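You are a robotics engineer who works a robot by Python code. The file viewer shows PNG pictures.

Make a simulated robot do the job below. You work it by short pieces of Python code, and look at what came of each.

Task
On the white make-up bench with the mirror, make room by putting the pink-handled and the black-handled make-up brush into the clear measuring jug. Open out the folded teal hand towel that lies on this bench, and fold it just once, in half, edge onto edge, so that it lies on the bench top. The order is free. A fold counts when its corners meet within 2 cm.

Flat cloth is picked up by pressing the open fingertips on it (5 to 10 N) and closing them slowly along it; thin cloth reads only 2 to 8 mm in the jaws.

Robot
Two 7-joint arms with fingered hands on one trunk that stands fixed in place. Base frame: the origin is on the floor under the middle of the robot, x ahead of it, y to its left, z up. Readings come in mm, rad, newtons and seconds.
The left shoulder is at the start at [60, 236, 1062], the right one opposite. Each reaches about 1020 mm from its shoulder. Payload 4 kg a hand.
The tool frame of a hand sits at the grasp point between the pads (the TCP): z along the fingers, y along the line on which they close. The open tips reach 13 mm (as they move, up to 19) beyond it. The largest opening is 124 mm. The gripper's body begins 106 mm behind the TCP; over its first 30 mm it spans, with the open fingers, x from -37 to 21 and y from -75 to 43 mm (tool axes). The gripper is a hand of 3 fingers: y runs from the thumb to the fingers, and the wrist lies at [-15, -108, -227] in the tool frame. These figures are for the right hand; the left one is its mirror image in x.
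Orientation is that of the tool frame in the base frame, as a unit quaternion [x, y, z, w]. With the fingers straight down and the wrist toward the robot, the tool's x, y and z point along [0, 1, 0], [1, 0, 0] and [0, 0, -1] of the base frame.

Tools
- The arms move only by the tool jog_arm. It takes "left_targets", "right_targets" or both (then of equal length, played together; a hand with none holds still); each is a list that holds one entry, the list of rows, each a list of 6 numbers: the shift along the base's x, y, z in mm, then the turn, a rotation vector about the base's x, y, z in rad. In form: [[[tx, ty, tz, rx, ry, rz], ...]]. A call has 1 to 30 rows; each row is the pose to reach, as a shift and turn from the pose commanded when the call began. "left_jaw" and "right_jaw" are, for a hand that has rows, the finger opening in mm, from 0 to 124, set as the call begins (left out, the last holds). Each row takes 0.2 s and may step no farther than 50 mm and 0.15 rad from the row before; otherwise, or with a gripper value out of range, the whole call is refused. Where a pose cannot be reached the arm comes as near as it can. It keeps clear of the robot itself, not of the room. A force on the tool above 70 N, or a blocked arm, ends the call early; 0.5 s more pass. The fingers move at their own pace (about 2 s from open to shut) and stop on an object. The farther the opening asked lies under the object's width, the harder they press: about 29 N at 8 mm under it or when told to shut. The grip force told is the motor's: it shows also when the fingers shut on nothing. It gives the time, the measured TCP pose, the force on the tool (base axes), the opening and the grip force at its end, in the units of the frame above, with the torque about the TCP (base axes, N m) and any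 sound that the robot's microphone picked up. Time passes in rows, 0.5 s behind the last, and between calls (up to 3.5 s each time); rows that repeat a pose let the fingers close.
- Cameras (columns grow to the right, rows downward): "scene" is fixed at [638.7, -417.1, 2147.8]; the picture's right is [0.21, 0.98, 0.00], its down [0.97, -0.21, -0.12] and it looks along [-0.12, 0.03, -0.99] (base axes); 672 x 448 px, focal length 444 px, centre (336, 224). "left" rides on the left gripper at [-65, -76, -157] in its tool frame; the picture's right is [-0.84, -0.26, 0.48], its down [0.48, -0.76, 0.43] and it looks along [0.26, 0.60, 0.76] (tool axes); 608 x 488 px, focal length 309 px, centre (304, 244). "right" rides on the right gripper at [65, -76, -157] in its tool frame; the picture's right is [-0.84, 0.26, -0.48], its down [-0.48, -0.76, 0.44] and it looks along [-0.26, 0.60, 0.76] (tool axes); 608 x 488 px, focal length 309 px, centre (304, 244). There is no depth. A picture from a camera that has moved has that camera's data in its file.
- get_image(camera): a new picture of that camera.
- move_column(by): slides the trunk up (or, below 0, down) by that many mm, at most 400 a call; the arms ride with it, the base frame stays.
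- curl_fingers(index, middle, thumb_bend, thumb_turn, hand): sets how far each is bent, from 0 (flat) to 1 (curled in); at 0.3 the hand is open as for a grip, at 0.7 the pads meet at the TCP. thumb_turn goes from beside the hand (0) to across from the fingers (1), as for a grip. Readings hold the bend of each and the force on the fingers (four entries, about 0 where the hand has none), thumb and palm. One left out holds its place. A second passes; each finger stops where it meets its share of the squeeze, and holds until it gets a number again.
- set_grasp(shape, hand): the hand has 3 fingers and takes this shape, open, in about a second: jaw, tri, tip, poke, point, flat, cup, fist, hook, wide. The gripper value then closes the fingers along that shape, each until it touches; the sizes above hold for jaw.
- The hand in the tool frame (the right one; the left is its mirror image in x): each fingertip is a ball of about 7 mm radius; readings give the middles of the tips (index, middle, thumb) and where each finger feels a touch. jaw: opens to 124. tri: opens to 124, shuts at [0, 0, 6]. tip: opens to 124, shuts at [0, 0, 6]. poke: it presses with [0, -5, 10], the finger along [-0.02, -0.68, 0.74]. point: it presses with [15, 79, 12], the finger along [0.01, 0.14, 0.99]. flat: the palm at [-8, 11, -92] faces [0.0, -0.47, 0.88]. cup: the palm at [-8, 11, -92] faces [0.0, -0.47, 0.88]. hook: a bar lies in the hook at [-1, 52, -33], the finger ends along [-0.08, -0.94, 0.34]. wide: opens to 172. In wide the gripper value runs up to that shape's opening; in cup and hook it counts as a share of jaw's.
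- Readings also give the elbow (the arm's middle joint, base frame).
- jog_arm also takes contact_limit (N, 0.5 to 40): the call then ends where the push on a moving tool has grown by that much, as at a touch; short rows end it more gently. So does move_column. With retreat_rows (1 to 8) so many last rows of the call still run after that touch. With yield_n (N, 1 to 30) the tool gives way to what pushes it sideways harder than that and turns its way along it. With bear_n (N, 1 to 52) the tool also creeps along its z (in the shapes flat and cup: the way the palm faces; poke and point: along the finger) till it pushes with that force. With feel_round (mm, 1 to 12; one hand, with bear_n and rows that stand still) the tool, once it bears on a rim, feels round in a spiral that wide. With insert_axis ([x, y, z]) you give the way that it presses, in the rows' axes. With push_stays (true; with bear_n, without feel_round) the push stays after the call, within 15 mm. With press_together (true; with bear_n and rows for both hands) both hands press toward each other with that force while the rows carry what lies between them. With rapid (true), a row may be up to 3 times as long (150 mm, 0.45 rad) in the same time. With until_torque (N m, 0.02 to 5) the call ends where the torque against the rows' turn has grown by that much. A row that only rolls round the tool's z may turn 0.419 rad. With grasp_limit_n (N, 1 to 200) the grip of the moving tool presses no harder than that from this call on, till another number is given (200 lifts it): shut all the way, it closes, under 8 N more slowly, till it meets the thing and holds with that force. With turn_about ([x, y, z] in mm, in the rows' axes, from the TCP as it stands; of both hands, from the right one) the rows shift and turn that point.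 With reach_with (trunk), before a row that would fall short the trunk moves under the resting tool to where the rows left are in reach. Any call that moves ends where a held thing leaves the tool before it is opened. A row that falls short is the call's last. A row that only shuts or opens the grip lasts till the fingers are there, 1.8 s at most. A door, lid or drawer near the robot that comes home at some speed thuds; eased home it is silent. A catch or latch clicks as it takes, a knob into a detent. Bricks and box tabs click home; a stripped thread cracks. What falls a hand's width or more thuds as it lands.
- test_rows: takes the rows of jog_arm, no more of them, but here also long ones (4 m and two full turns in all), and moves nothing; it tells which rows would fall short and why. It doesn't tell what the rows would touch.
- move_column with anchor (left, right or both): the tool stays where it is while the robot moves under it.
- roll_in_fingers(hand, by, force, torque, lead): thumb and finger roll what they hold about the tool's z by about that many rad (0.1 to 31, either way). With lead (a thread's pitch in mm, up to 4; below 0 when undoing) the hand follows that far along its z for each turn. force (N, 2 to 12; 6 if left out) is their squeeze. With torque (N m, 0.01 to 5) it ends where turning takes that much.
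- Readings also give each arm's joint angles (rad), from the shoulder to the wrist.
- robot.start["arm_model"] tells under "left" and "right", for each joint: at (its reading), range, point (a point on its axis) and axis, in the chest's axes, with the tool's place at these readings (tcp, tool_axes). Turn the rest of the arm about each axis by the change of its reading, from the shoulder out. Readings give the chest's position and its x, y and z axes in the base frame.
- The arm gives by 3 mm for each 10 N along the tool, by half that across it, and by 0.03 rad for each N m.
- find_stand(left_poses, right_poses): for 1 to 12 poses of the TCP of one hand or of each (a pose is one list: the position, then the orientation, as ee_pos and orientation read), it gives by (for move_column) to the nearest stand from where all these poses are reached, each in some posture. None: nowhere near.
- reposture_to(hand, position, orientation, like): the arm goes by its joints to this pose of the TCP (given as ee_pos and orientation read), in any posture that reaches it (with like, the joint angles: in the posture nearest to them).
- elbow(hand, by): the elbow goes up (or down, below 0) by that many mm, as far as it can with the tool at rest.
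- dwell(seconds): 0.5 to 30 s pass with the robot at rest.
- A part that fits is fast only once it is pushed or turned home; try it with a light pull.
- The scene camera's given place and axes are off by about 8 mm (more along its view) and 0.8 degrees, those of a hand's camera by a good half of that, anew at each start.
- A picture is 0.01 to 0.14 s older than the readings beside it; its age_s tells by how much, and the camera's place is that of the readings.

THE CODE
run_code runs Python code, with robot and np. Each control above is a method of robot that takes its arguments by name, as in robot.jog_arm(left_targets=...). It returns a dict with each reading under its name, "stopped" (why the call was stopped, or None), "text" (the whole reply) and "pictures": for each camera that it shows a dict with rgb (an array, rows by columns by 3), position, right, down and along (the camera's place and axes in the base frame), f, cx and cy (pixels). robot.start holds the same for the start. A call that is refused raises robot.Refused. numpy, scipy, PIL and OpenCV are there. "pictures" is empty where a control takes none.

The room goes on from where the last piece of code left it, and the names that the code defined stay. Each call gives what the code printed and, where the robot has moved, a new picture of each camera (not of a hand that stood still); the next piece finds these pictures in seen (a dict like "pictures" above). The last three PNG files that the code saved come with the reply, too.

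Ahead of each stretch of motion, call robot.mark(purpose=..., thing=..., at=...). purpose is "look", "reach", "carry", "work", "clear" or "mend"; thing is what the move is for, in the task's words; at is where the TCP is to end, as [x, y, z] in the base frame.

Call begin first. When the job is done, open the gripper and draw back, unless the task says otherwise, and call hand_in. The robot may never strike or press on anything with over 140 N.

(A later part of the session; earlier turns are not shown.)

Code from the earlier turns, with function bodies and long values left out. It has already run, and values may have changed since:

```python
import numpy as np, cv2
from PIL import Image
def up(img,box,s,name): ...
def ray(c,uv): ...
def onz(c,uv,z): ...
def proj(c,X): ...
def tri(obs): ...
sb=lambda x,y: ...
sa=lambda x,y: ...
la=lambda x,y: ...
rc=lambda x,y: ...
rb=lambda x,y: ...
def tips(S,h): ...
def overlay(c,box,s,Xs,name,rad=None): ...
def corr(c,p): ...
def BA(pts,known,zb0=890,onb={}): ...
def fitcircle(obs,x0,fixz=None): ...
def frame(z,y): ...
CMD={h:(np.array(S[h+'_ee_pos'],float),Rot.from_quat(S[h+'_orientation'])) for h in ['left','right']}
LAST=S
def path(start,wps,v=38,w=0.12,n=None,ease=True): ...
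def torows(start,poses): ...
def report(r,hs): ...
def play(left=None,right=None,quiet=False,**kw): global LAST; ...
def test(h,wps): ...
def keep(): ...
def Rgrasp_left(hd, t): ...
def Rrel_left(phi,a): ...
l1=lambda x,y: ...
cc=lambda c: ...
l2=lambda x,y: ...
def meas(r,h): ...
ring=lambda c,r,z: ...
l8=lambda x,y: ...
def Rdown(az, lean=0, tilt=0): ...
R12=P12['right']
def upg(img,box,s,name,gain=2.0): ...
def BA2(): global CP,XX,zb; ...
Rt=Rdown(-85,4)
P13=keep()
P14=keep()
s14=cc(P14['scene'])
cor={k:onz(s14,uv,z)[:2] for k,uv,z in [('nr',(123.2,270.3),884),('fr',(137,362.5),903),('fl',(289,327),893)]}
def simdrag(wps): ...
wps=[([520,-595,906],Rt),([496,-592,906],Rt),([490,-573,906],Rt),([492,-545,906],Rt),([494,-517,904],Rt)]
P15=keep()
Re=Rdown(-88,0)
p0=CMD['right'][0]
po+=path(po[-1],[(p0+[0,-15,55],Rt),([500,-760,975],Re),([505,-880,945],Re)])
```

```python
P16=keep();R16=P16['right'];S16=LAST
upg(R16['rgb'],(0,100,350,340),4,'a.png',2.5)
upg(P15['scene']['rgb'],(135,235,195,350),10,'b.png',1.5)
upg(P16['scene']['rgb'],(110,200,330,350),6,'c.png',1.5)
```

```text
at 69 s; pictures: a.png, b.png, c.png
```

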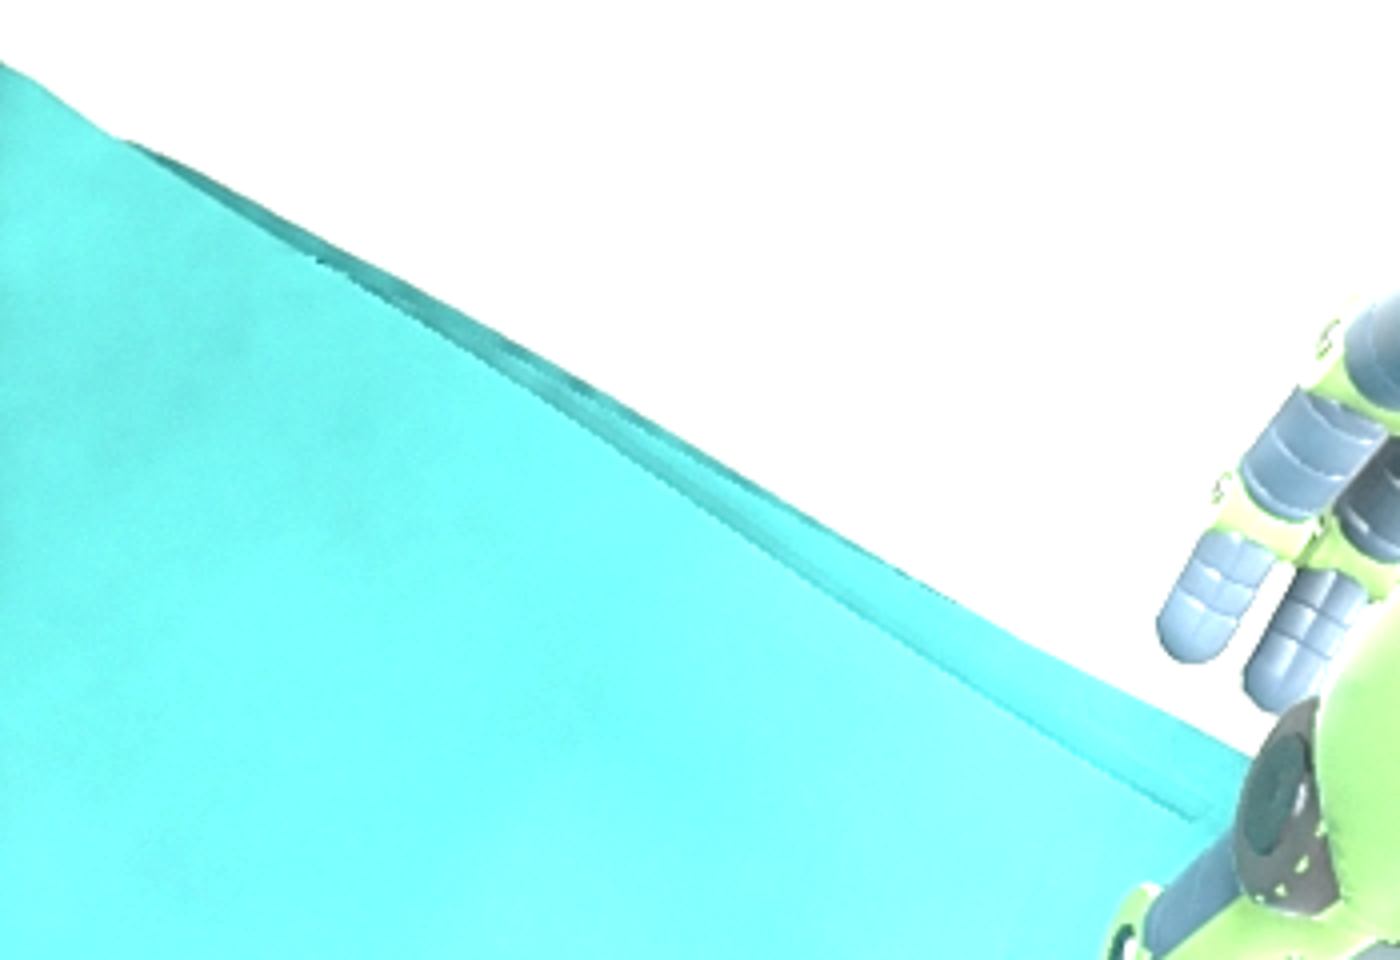

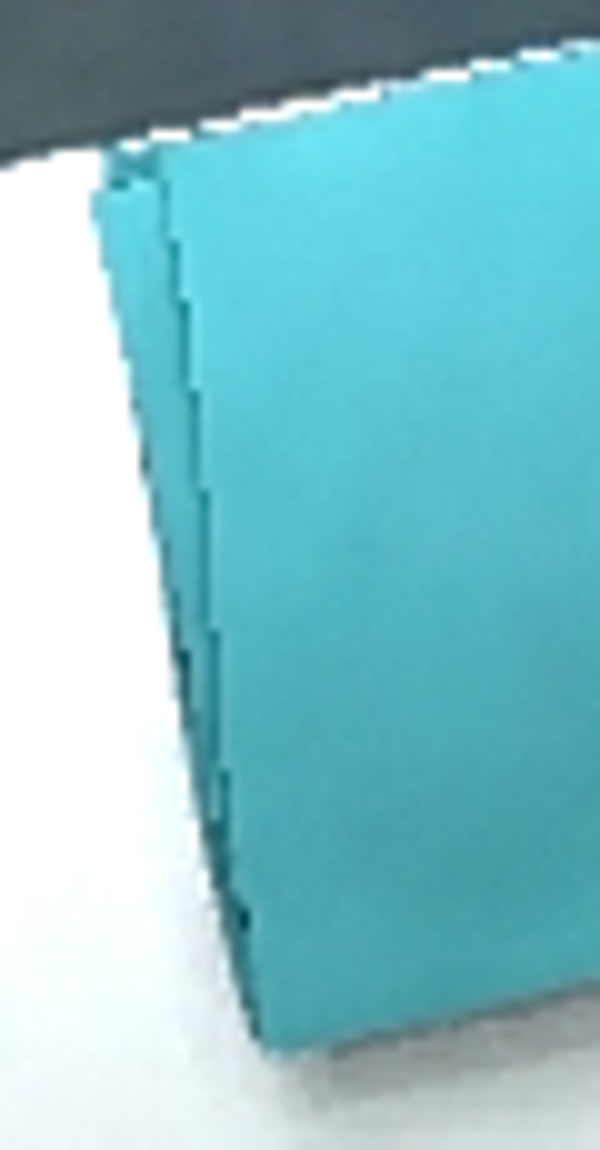

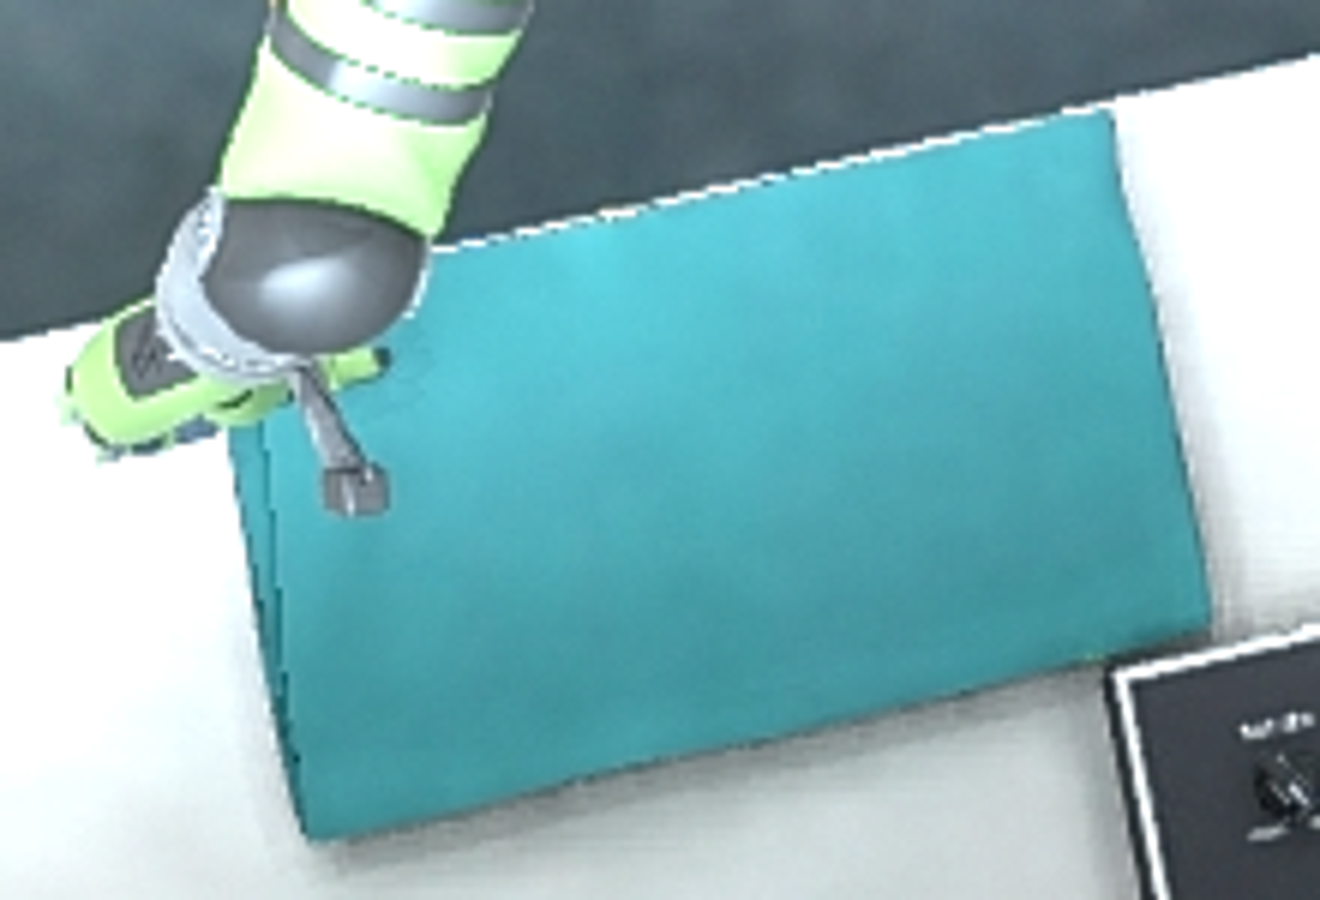

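```python
upg(P13['right']['rgb'],(220,170,400,370),6,'a.png',2.2)
upg(P15['right']['rgb'],(240,0,430,140),7,'b.png',1.8)
def enh(img,box,s,name,ch=1):
    x0,y0,x1,y1=box
    a=img[y0:y1,x0:x1].astype(float);g=a[...,1]+a[...,2]
    m=(a[...,1]-a[...,0])>20
    lo,hi=np.percentile(g[m],[0.3,99.7]);o=np.clip((g-lo)/(hi-lo),0,1)*255
    o=np.dstack([np.where(m,o,a[...,0]),np.where(m,o,a[...,1]*0.8),np.where(m,o,a[...,2]*0.6)])
    im=Image.fromarray(o.astype(np.uint8)).resize(((x1-x0)*s,(y1-y0)*s),Image.BICUBIC)
    if name: im.save(name)
    return im
enh(R16['rgb'],(0,100,350,340),4,'c.png')
```

```text
at 69 s; pictures: a.png, b.png, c.png
```

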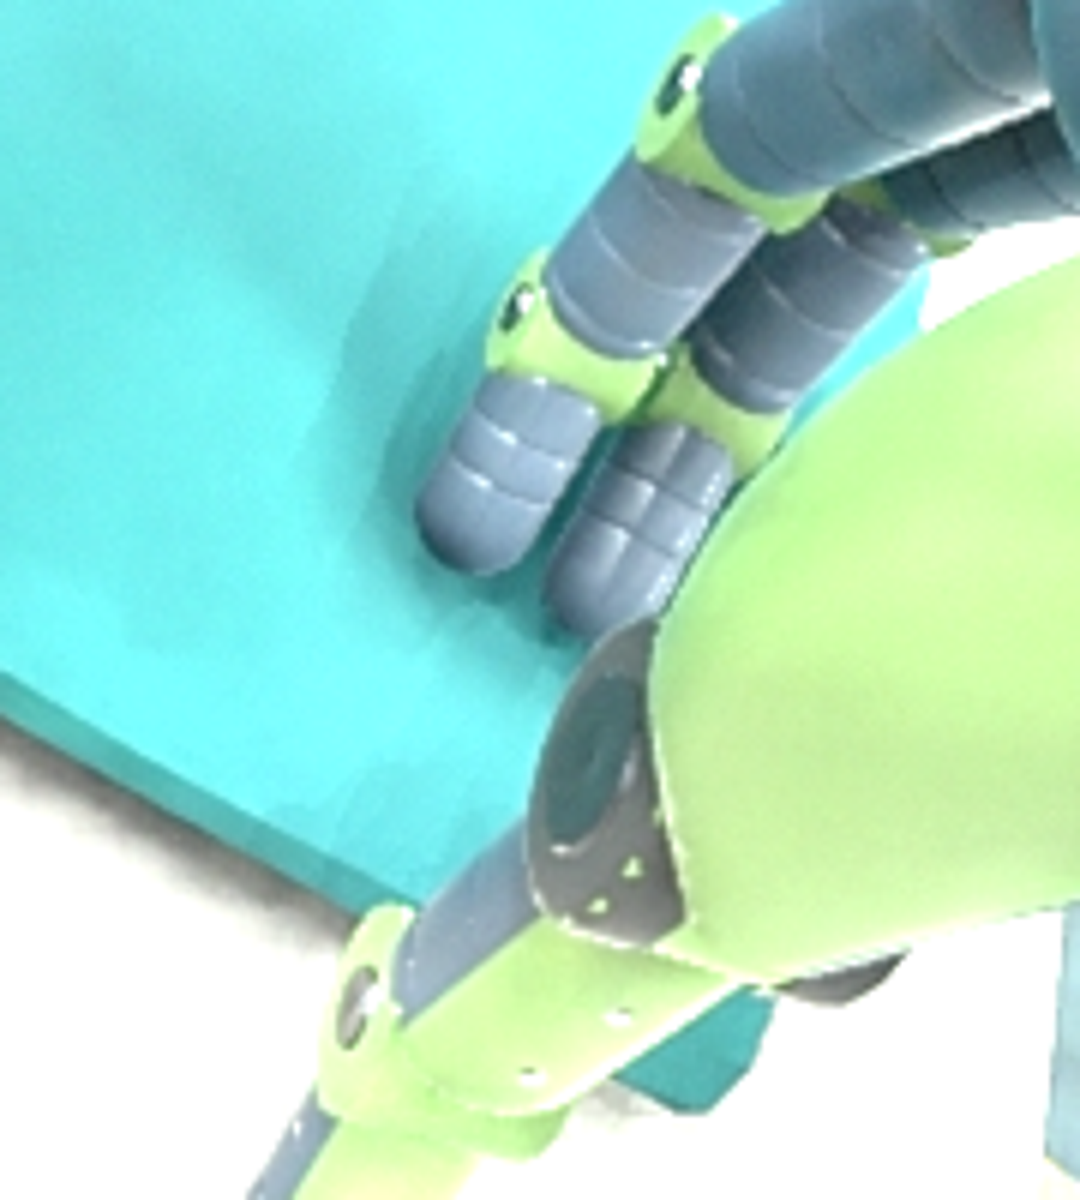

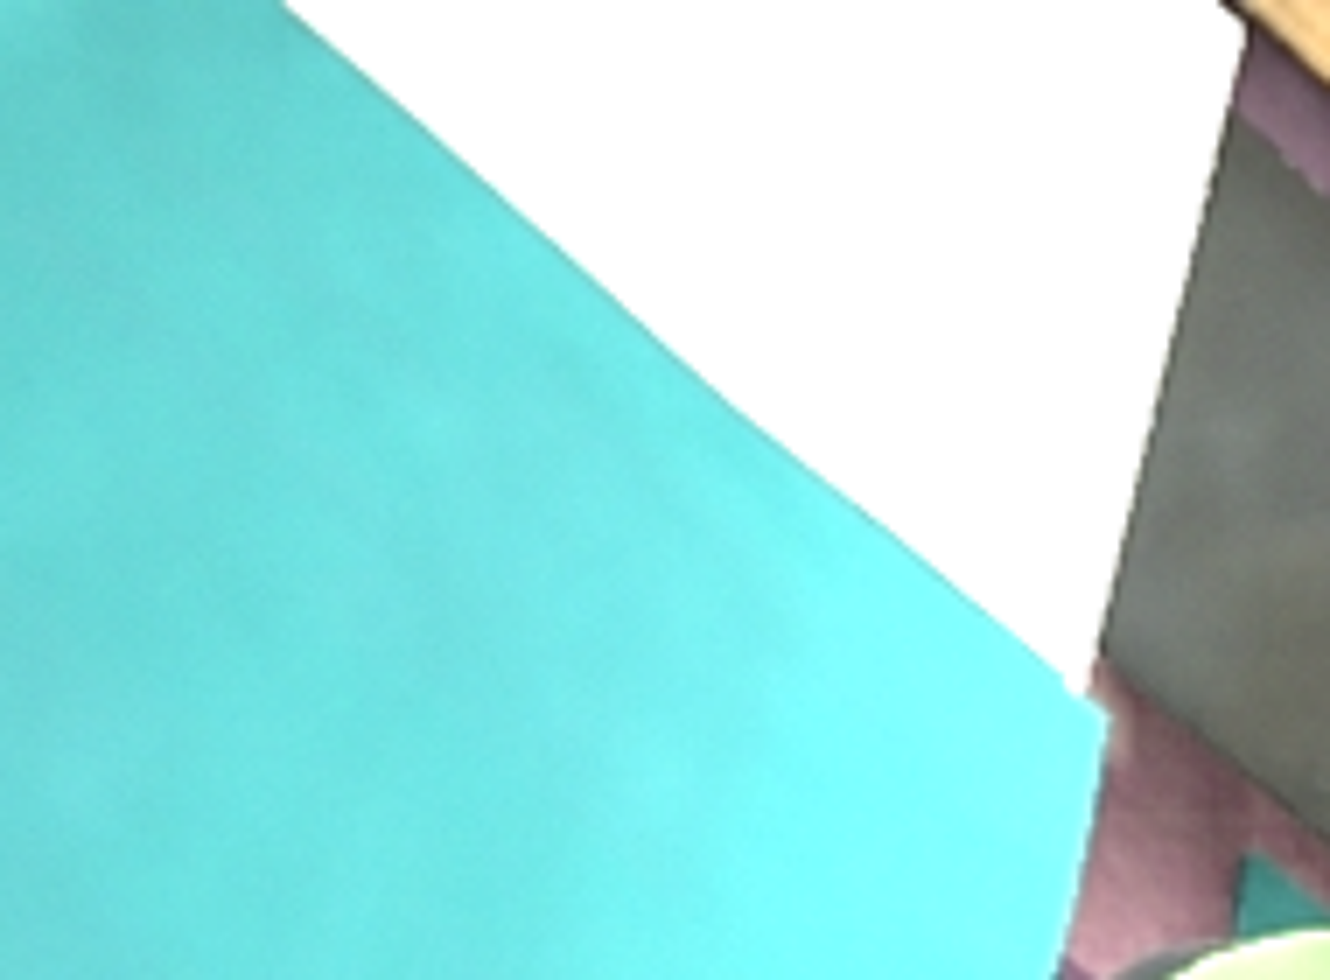

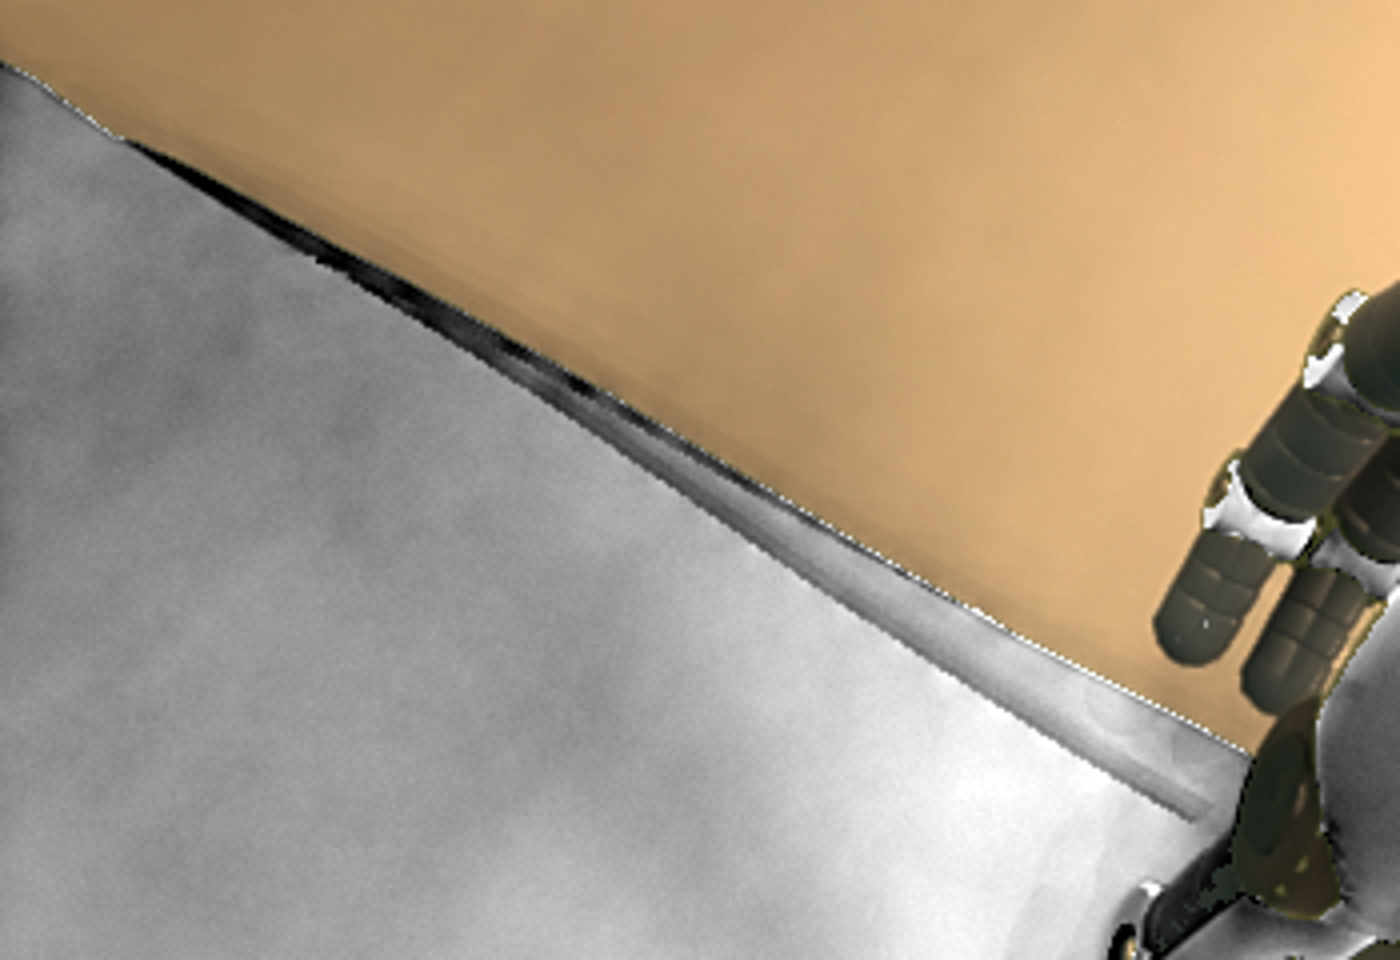

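```python
c15,c16=cc(P15['right']),cc(R16)
sil=[(240+x/7,y/7) for x,y in [(283,2),(450,150),(620,303),(735,408),(900,540),(1060,677)]]
e4=[(x/4,100+y/4) for x,y in [(130,143),(300,250),(500,372),(700,508),(850,608),(1000,705),(1195,820)]]
e3=[(x/4,100+y/4) for x,y in [(500,358),(700,468),(850,548),(1000,630),(1130,695),(1250,757)]]
def edgeh(e):
    out=[]
    for uv in e:
        best=[]
        for z in np.arange(880,912,0.25):
            p=onz(c16,uv,z);s=np.array([onz(c15,q,z) for q in sil]);s=s[np.argsort(s[:,0])]
            best.append((abs(np.interp(p[0],s[:,0],s[:,1])-p[1]),z,p))
        out.append(np.round(min(best,key=lambda t:t[0])[2],1).tolist())
    return out
print('L4',edgeh(e4));print('L3',edgeh(e3))
# bench plane check with the same two cameras: front edge and cabinet foot
print('cab foot',tri([(c16,(246,6)),(cc(R12),(331,60))]))
print('edge16',[np.round(onz(c16,uv,881),1) for uv in [(411,2),(375,152),(323,372)]],'edge15',[np.round(onz(c15,uv,881),1) for uv in [(418,5),(398,94),(325,380),(301,486)]])
print('L4 corner',tri([(c15,(240+1110/7,715/7)),(cc(P15['scene']),(135+16.0,235+14.5))]))
s15=cc(P15['scene'])
print('L3 corner',onz(s15,(135+9.2,235+19.2),892),'L1 corner',onz(s15,(135+10.5,235+15),883))
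```

```text
L4 [[694.2, -919.2, 900.0], [666.3, -917.2, 900.5], [632.2, -916.1, 900.0], [594.0, -912.4, 899.8], [563.8, -909.8, 899.5], [532.3, -906.9, 900.5], [489.6, -905.4, 901.0]]
L3 [[634.1, -919.1, 899.0], [598.4, -920.8, 897.2], [569.4, -922.9, 895.5], [537.7, -923.9, 895.0], [508.8, -925.9, 894.8], [480.0, -927.8, 894.0]]
cab foot (array([  698.04264046, -1281.83745544,   879.44395878]), [[-0.1, -0.7], [-0.0, 0.3]])
edge16 [array([  455.6, -1917.9,   881. ]), array([  448.6, -1175.6,   881. ]), array([ 445.1, -875.4,  881. ])] edge15 [array([  454. , -1887.4,   881. ]), array([ 449.5, -999.3,  881. ]), array([ 453. , -498.2,  881. ]), array([ 451.7, -443.9,  881. ])]
L4 corner (array([ 456.8129443 , -902.17471077,  902.51218104]), [[0.5, 0.4], [0.0, 0.4]])
L3 corner [ 463.15911408 -926.87836542  892.        ] L1 corner [ 450.99015878 -925.07487107  883.        ]
at 69 s; pictures: none, as the robot has not moved
```

```python
Re=Rdown(-87,-8.5)
fc_t=np.array([-0.5,32.5,4.8])
def tcp_for(pt,R,pt_t): return np.array(pt,float)-R.apply(pt_t)
g=tcp_for([506,-938.5,896],Re,fc_t);print(g, g+Re.apply([0,-33.3,7.2]))
robot.mark(purpose="reach",thing="teal hand towel",at=np.round(g).tolist())
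po=path(CMD['right'],[(g+[0,0,14],Re)],v=14)+[(g+[0,0,6],Re),(g+[0,0,2],Re),(g,Re)]+[(g,Re)]*4
r=play(right=po,right_jaw=50)
print(np.round(tips(r,'right'),1))
```

```text
[ 504.8542109  -907.0833802   905.55108201] [ 503.07486919 -873.13151789  903.35222118]
stopped: None t 71.3
right pos [505.4, -907.2, 904.6] F [-0.3, -0.2, 1.8] w 51.2 gf 0.1 ff [0.0, 0.0, 0.0, 0.0, 0.0, 0.1]
   tips [[7.6, 32.4, 4.7], [-9.1, 31.9, 4.6], [0.0, -32.5, 8.0]] q [1.004, 0.794, 0.258, 0.81, -0.831, 0.958, 0.913] elb [233.1, -560.8, 1209.9]
[[ 514.6 -938.1  895.2]
 [ 497.9 -938.5  895.3]
 [ 503.7 -873.9  901.5]]
at 71 s; pictures: scene, right
```

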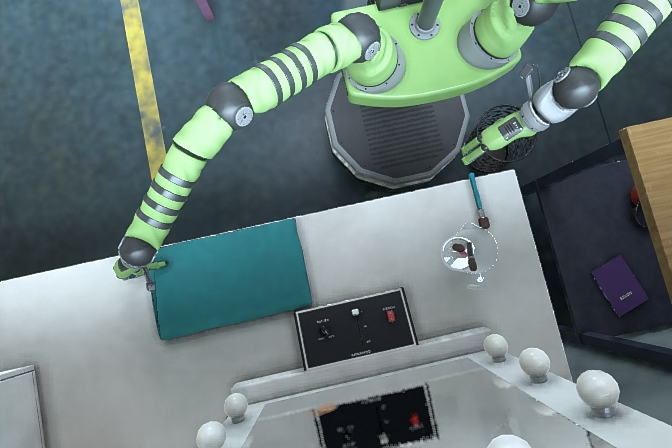

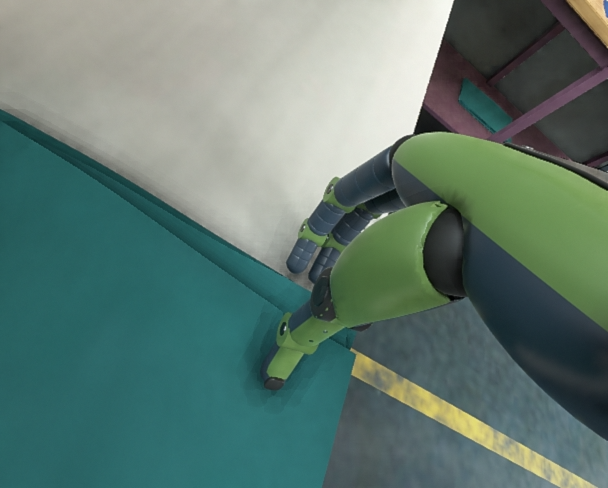

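```python
P17=keep();R17=P17['right'];c17=cc(R17)
enh(R17['rgb'],(150,180,380,400),6,'a.png')
overlay(c17,(240,230,380,400),8,tips(LAST,'right'),'b.png',7)
```

```text
at 71 s; pictures: a.png, b.png
```

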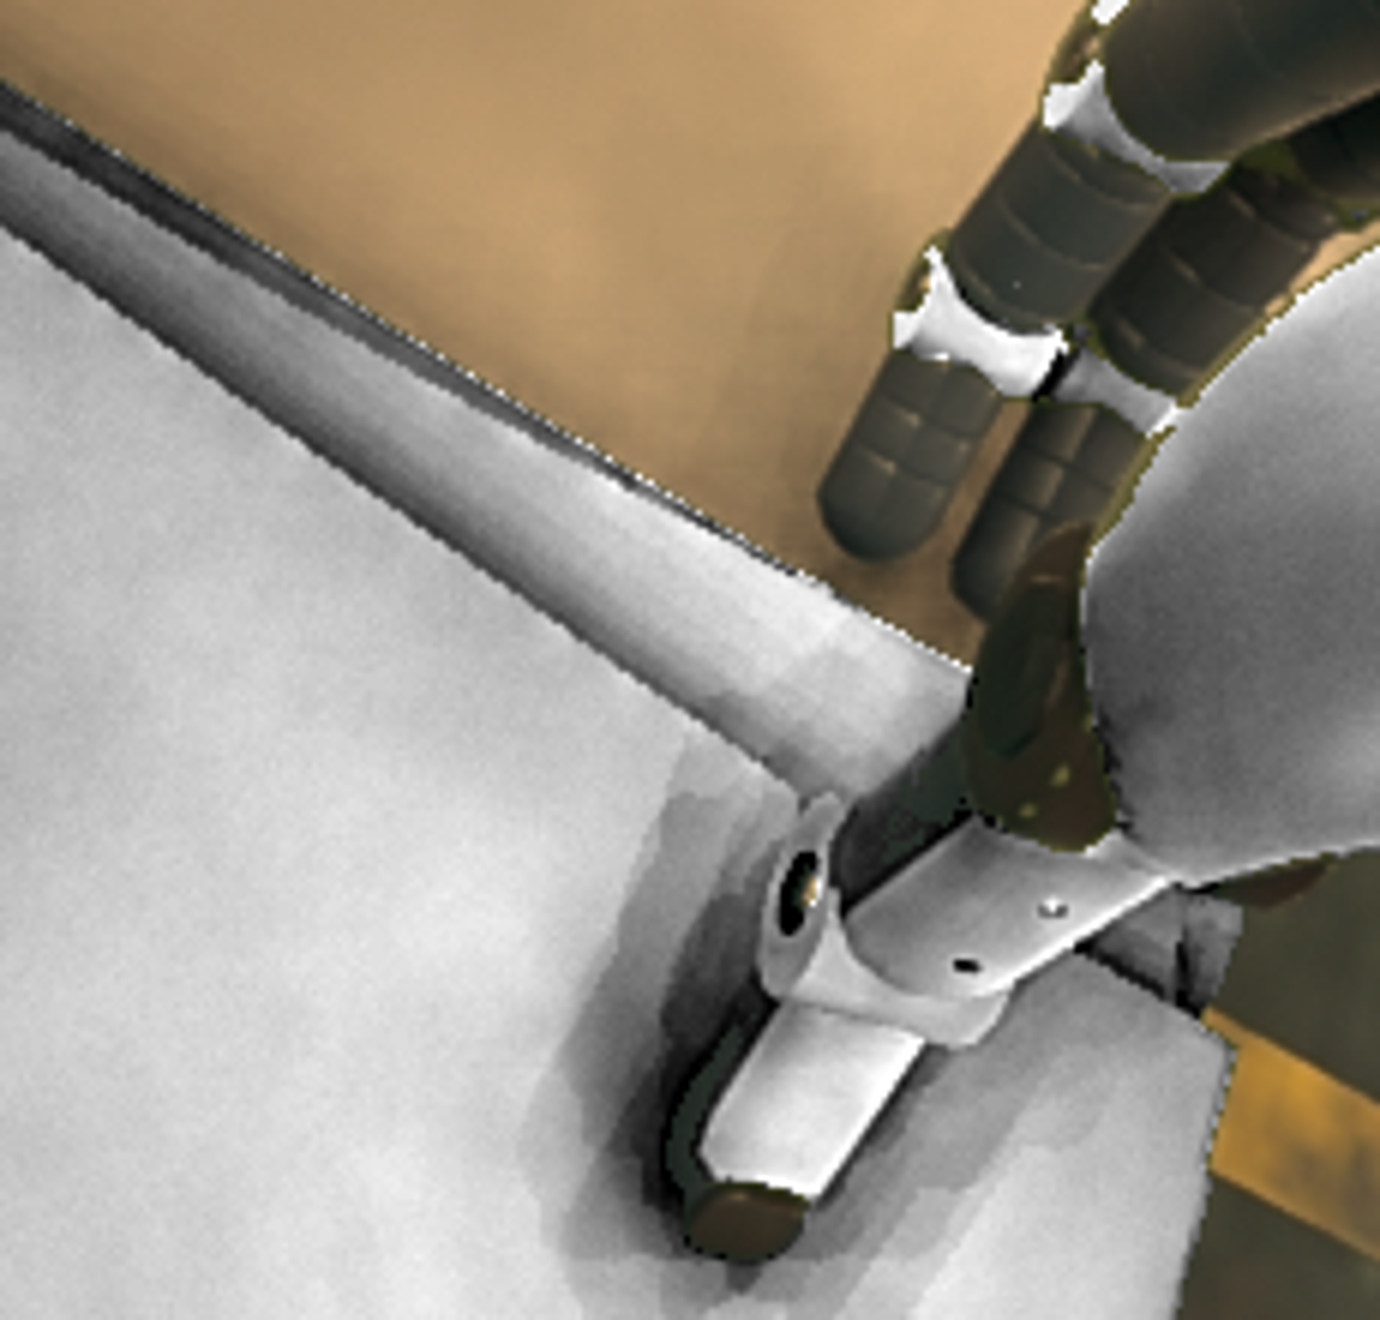

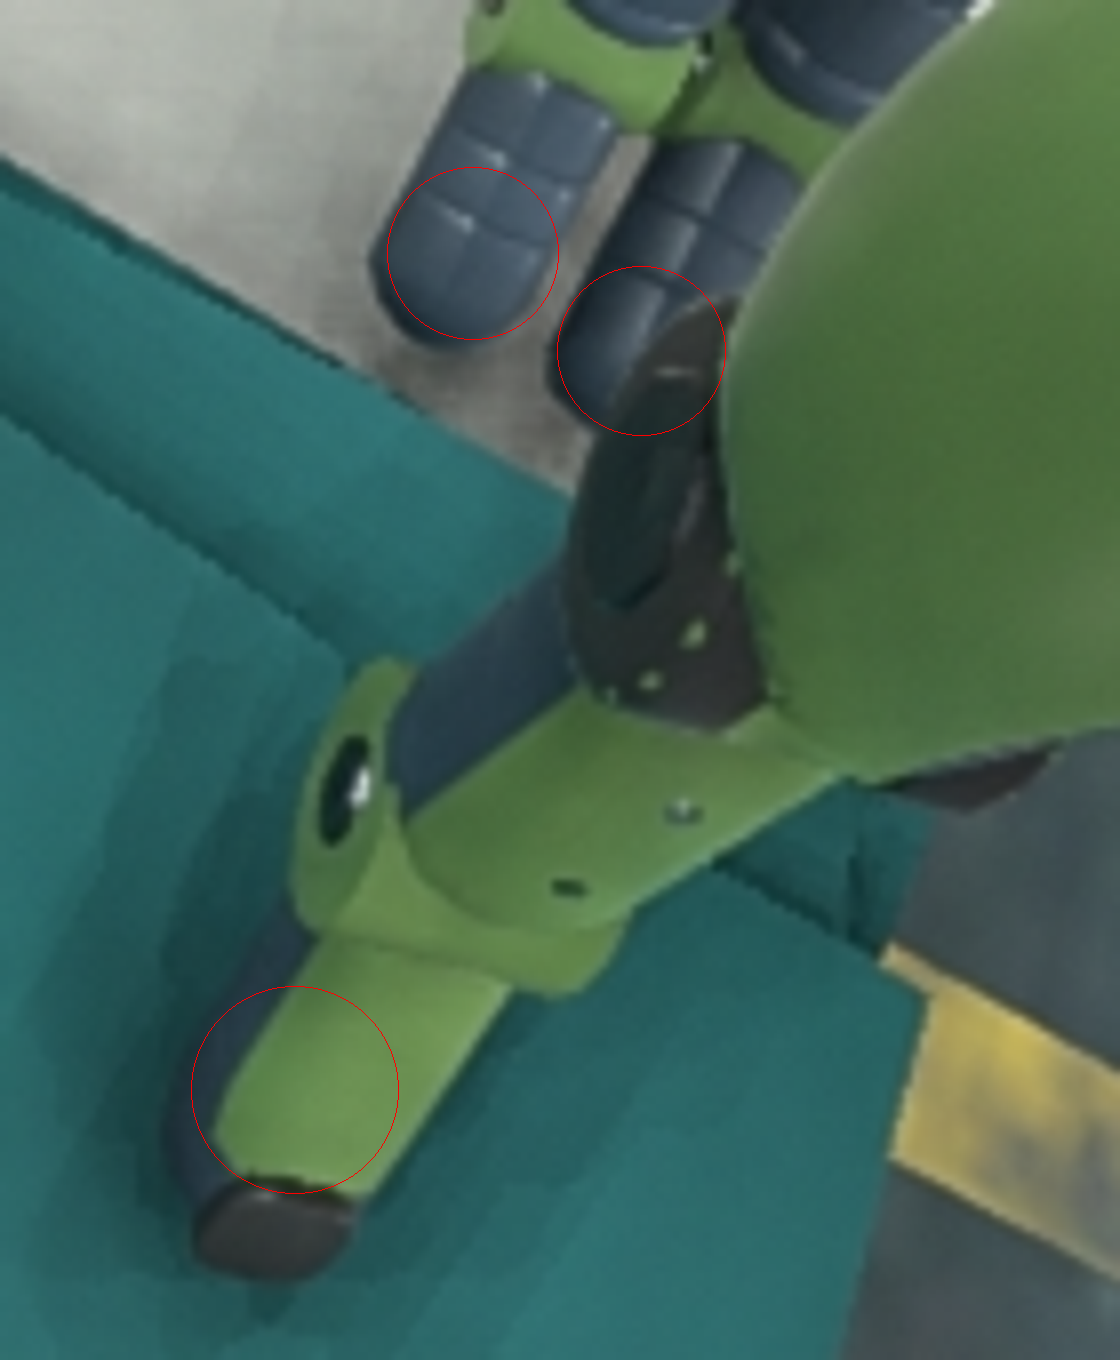

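```python
robot.mark(purpose="work",thing="teal hand towel",at=[505,-907,909])
g0=g.copy()
r=play(right=[(g0+[0,0,1.0],Re)]*2,right_jaw=44,grasp_limit_n=7,quiet=True)
print(r['right_width'],np.round(tips(r,'right'),1))
r=play(right=[(g0+[0,0,3.5],Re)]*2,right_jaw=37)
print(np.round(tips(r,'right'),1))
```

```text
45.5 [[ 516.1 -933.6  895.7]
 [ 498.9 -937.5  895.8]
 [ 504.9 -877.4  900.8]]
stopped: None t 73.4
right pos [504.0, -907.7, 906.9] F [0.0, 0.3, 0.4] w 28.5 gf 1.2 ff [0.0, 0.1, 0.1, 0.0, 0.1, 0.0]
   tips [[7.6, 20.4, 5.1], [-8.4, 23.3, 4.2], [0.1, -20.8, 7.7]] q [1.004, 0.791, 0.26, 0.805, -0.829, 0.963, 0.908] elb [233.3, -561.1, 1211.8]
[[ 512.6 -926.7  898.8]
 [ 496.8 -930.5  899.3]
 [ 503.  -886.   902.4]]
at 73 s; pictures: scene, right
```

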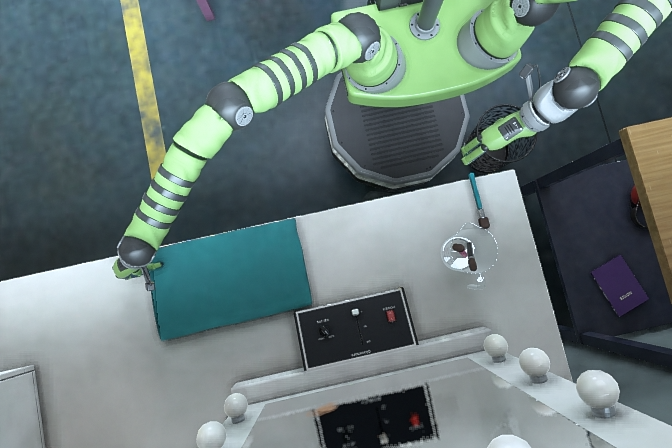

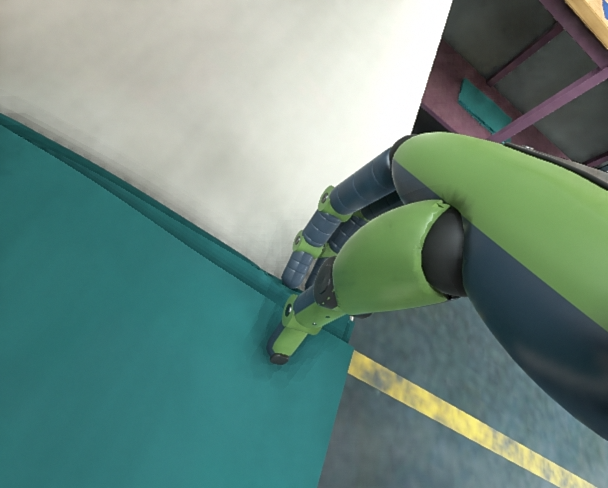

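```python
P18=keep();R18=P18['right']
enh(R18['rgb'],(150,180,380,400),6,'a.png')
upg(R18['rgb'],(240,240,380,380),9,'b.png',2)
```

```text
at 73 s; pictures: a.png, b.png
```

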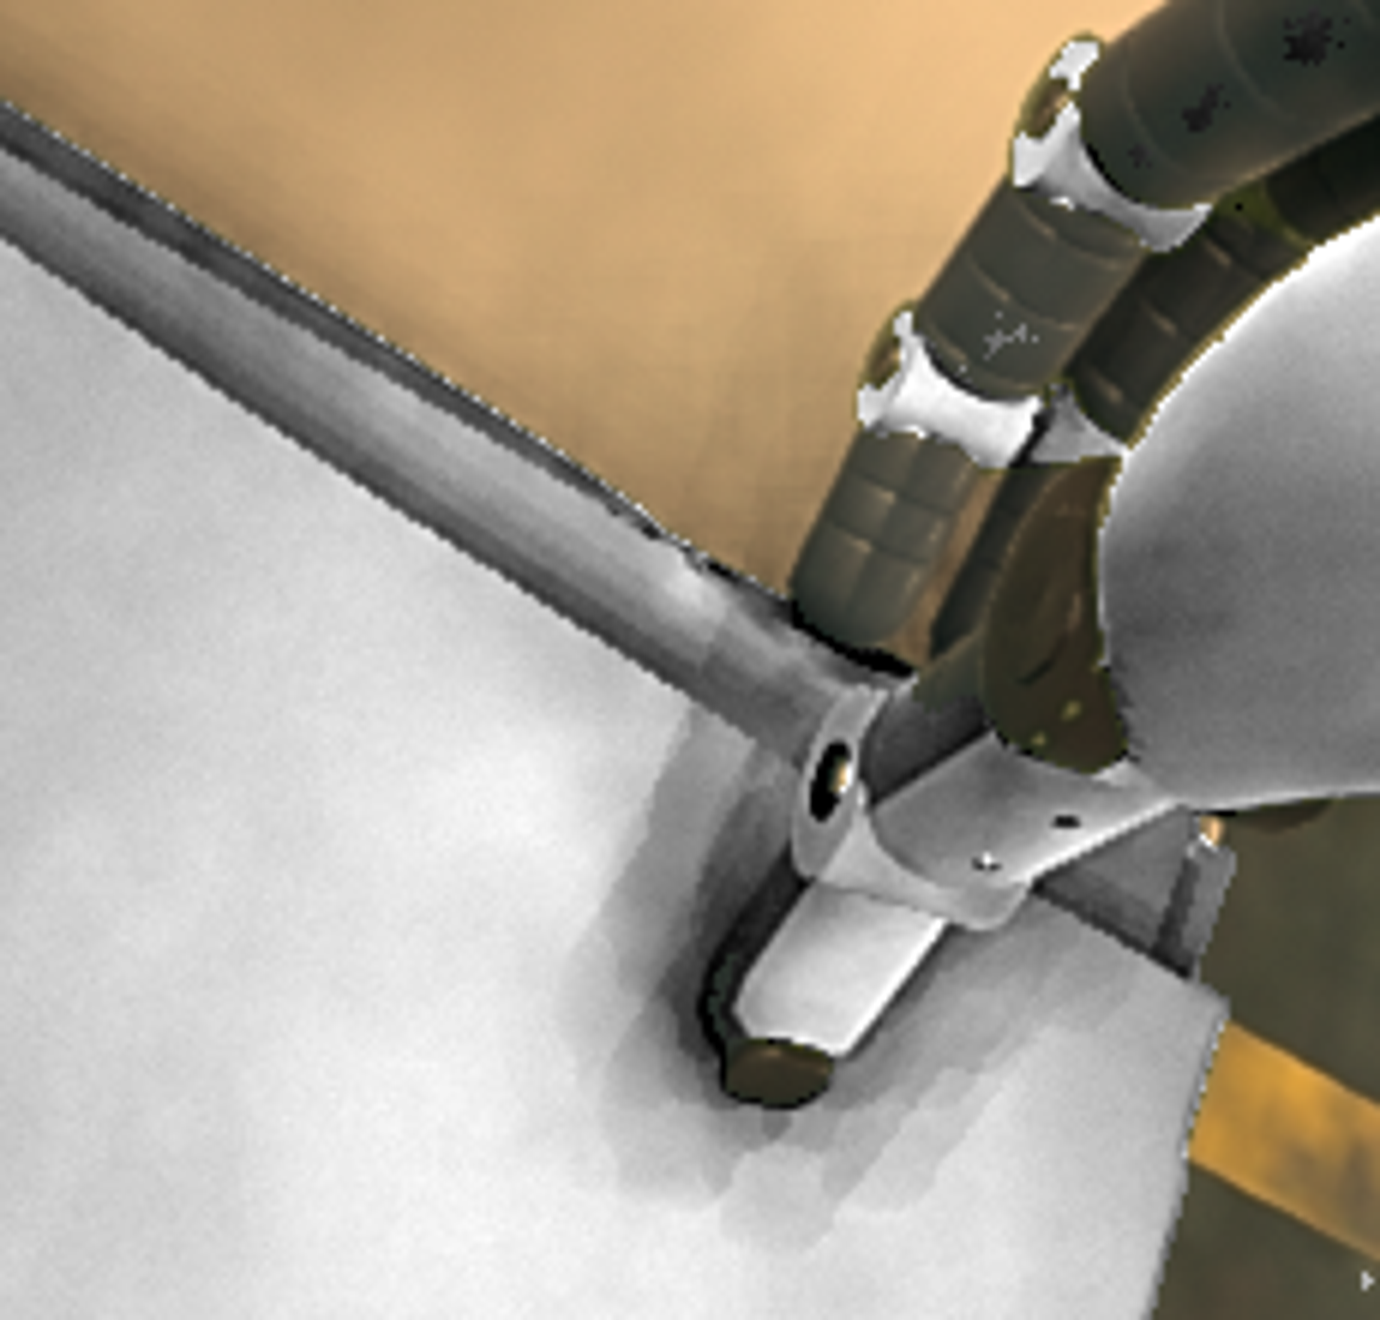

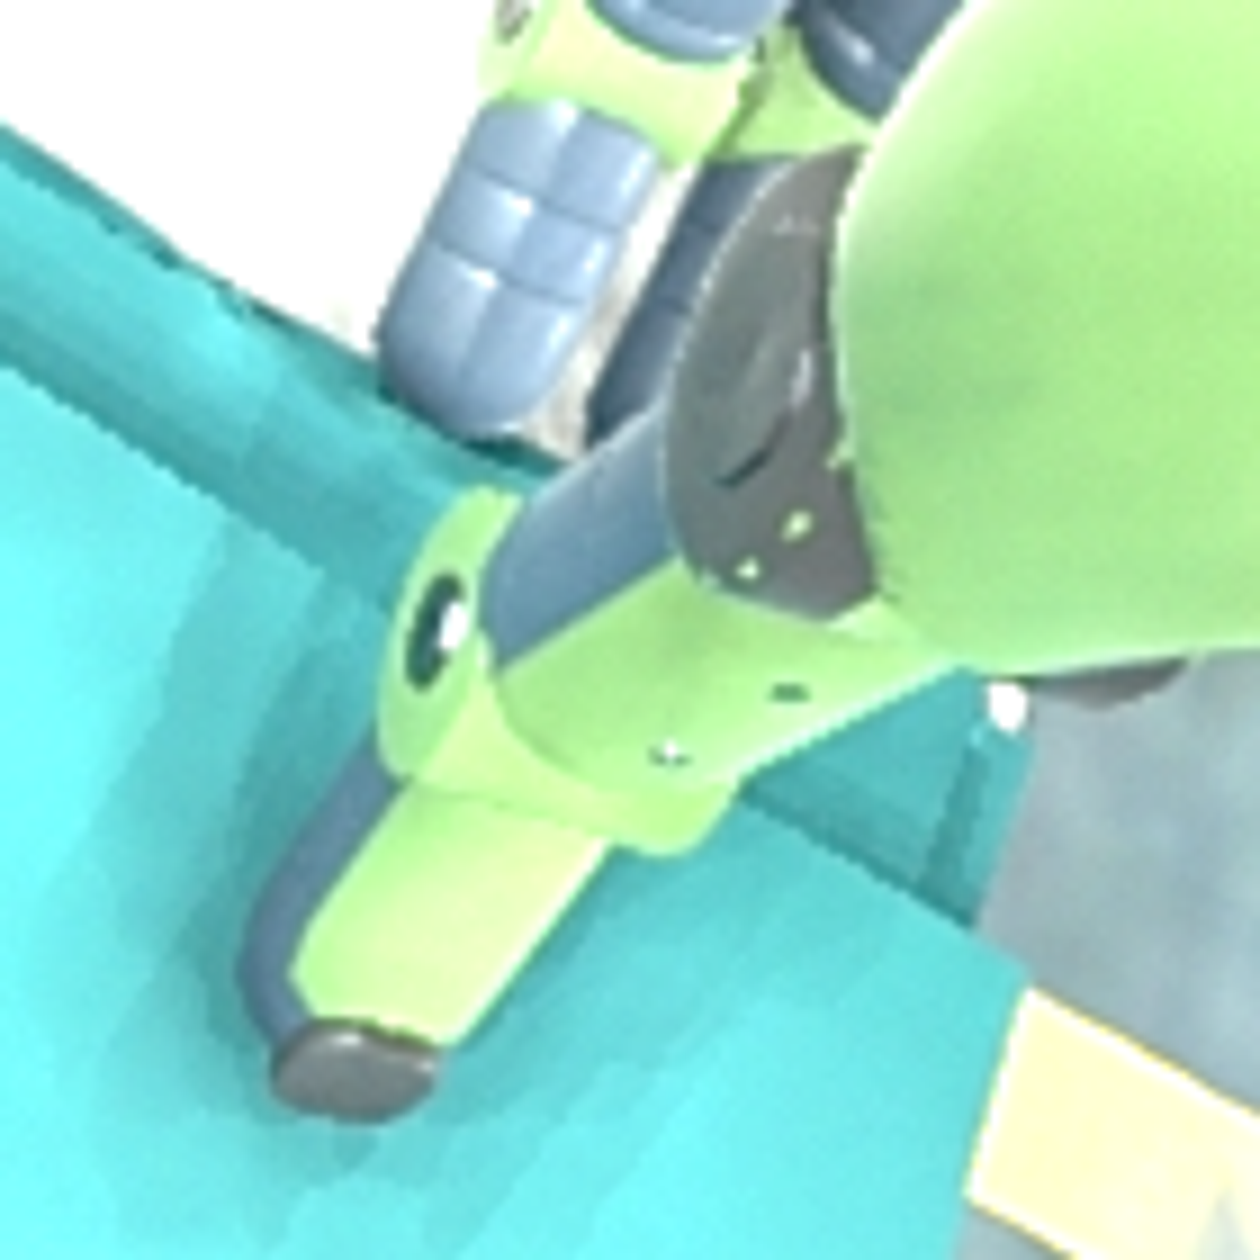

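```python
c18=cc(R18)
for z in (883.5,889,894.5):
    print(z,'now',[np.round(onz(c18,uv,z)[:2],1).tolist() for uv in [(150+300/6,180+280/6),(150+600/6,180+478/6),(150+780/6,180+600/6),(298.9,289.4),(352,321.5)]])
    print(z,'before',[np.round(onz(c17,uv,z)[:2],1).tolist() for uv in [(150+300/6,180+267/6),(150+600/6,180+455/6),(150+780/6,180+562/6),(150+950/6,180+660/6)]])
print('L4 corner now',onz(c18,(150+1225/6,180+1015/6),900),'before',onz(c17,(150+1235/6,180+1050/6),900))
```

```text
883.5 now [[577.9, -930.6], [540.3, -928.7], [516.0, -927.1], [501.1, -928.2], [454.5, -927.8]]
883.5 before [[579.6, -930.0], [543.0, -929.0], [519.9, -929.0], [497.0, -929.3]]
889 now [[577.5, -928.3], [540.9, -926.4], [517.4, -924.9], [502.9, -926.0], [457.7, -925.5]]
889 before [[579.1, -927.6], [543.7, -926.7], [521.2, -926.7], [499.0, -926.9]]
894.5 now [[577.1, -925.9], [541.6, -924.1], [518.8, -922.6], [504.7, -923.7], [460.9, -923.3]]
894.5 before [[578.7, -925.2], [544.3, -924.3], [522.6, -924.3], [501.0, -924.6]]
L4 corner now [ 456.5519779  -905.54792983  900.        ] before [ 457.61438322 -900.97275117  900.        ]
at 73 s; pictures: none, as the robot has not moved
```

```python
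r=play(right=[(g0+[0,0,3.5],Re)]*4,right_jaw=0,grasp_limit_n=7)
print(np.round(tips(r,'right'),1))
```

```text
stopped: None t 74.8
right pos [504.3, -907.5, 907.3] F [0.0, -0.5, 1.1] w 8.4 gf 6.5 ff [0.0, 0.1, 0.0, 0.1, 0.1, 0.1]
   tips [[8.4, 10.2, 3.6], [-9.0, 12.1, 3.5], [0.6, -8.2, 7.6]] q [1.002, 0.791, 0.258, 0.806, -0.829, 0.963, 0.908] elb [233.3, -561.1, 1211.8]
[[ 513.2 -916.6  902.3]
 [ 495.9 -919.4  902.1]
 [ 504.4 -898.3  901. ]]
at 75 s; pictures: scene, right
```

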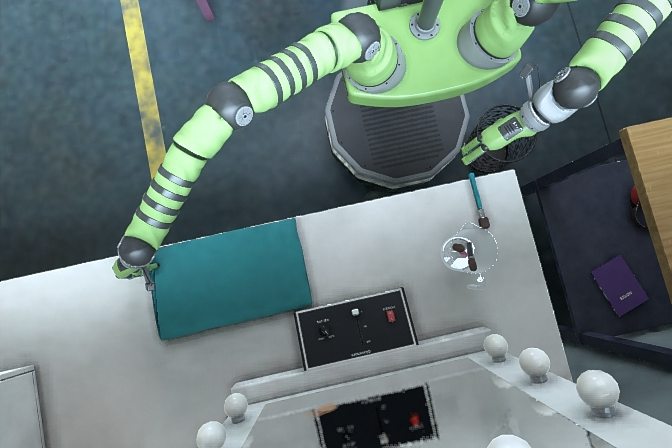

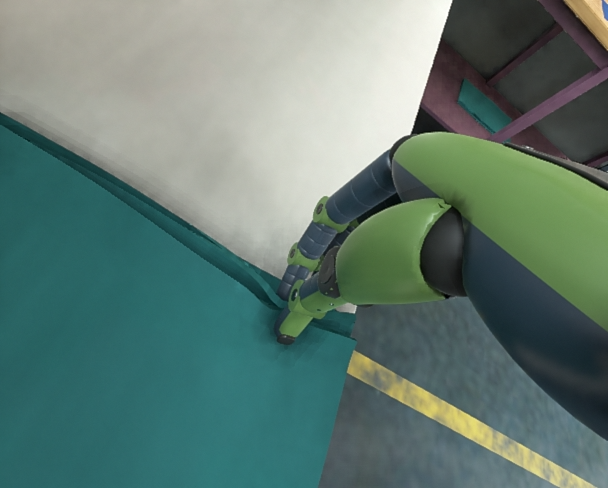

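```python
P19=keep();R19=P19['right']
enh(R19['rgb'],(150,180,380,400),6,'a.png')
upg(R19['rgb'],(220,230,380,370),8,'b.png',2)
```

```text
at 75 s; pictures: a.png, b.png
```

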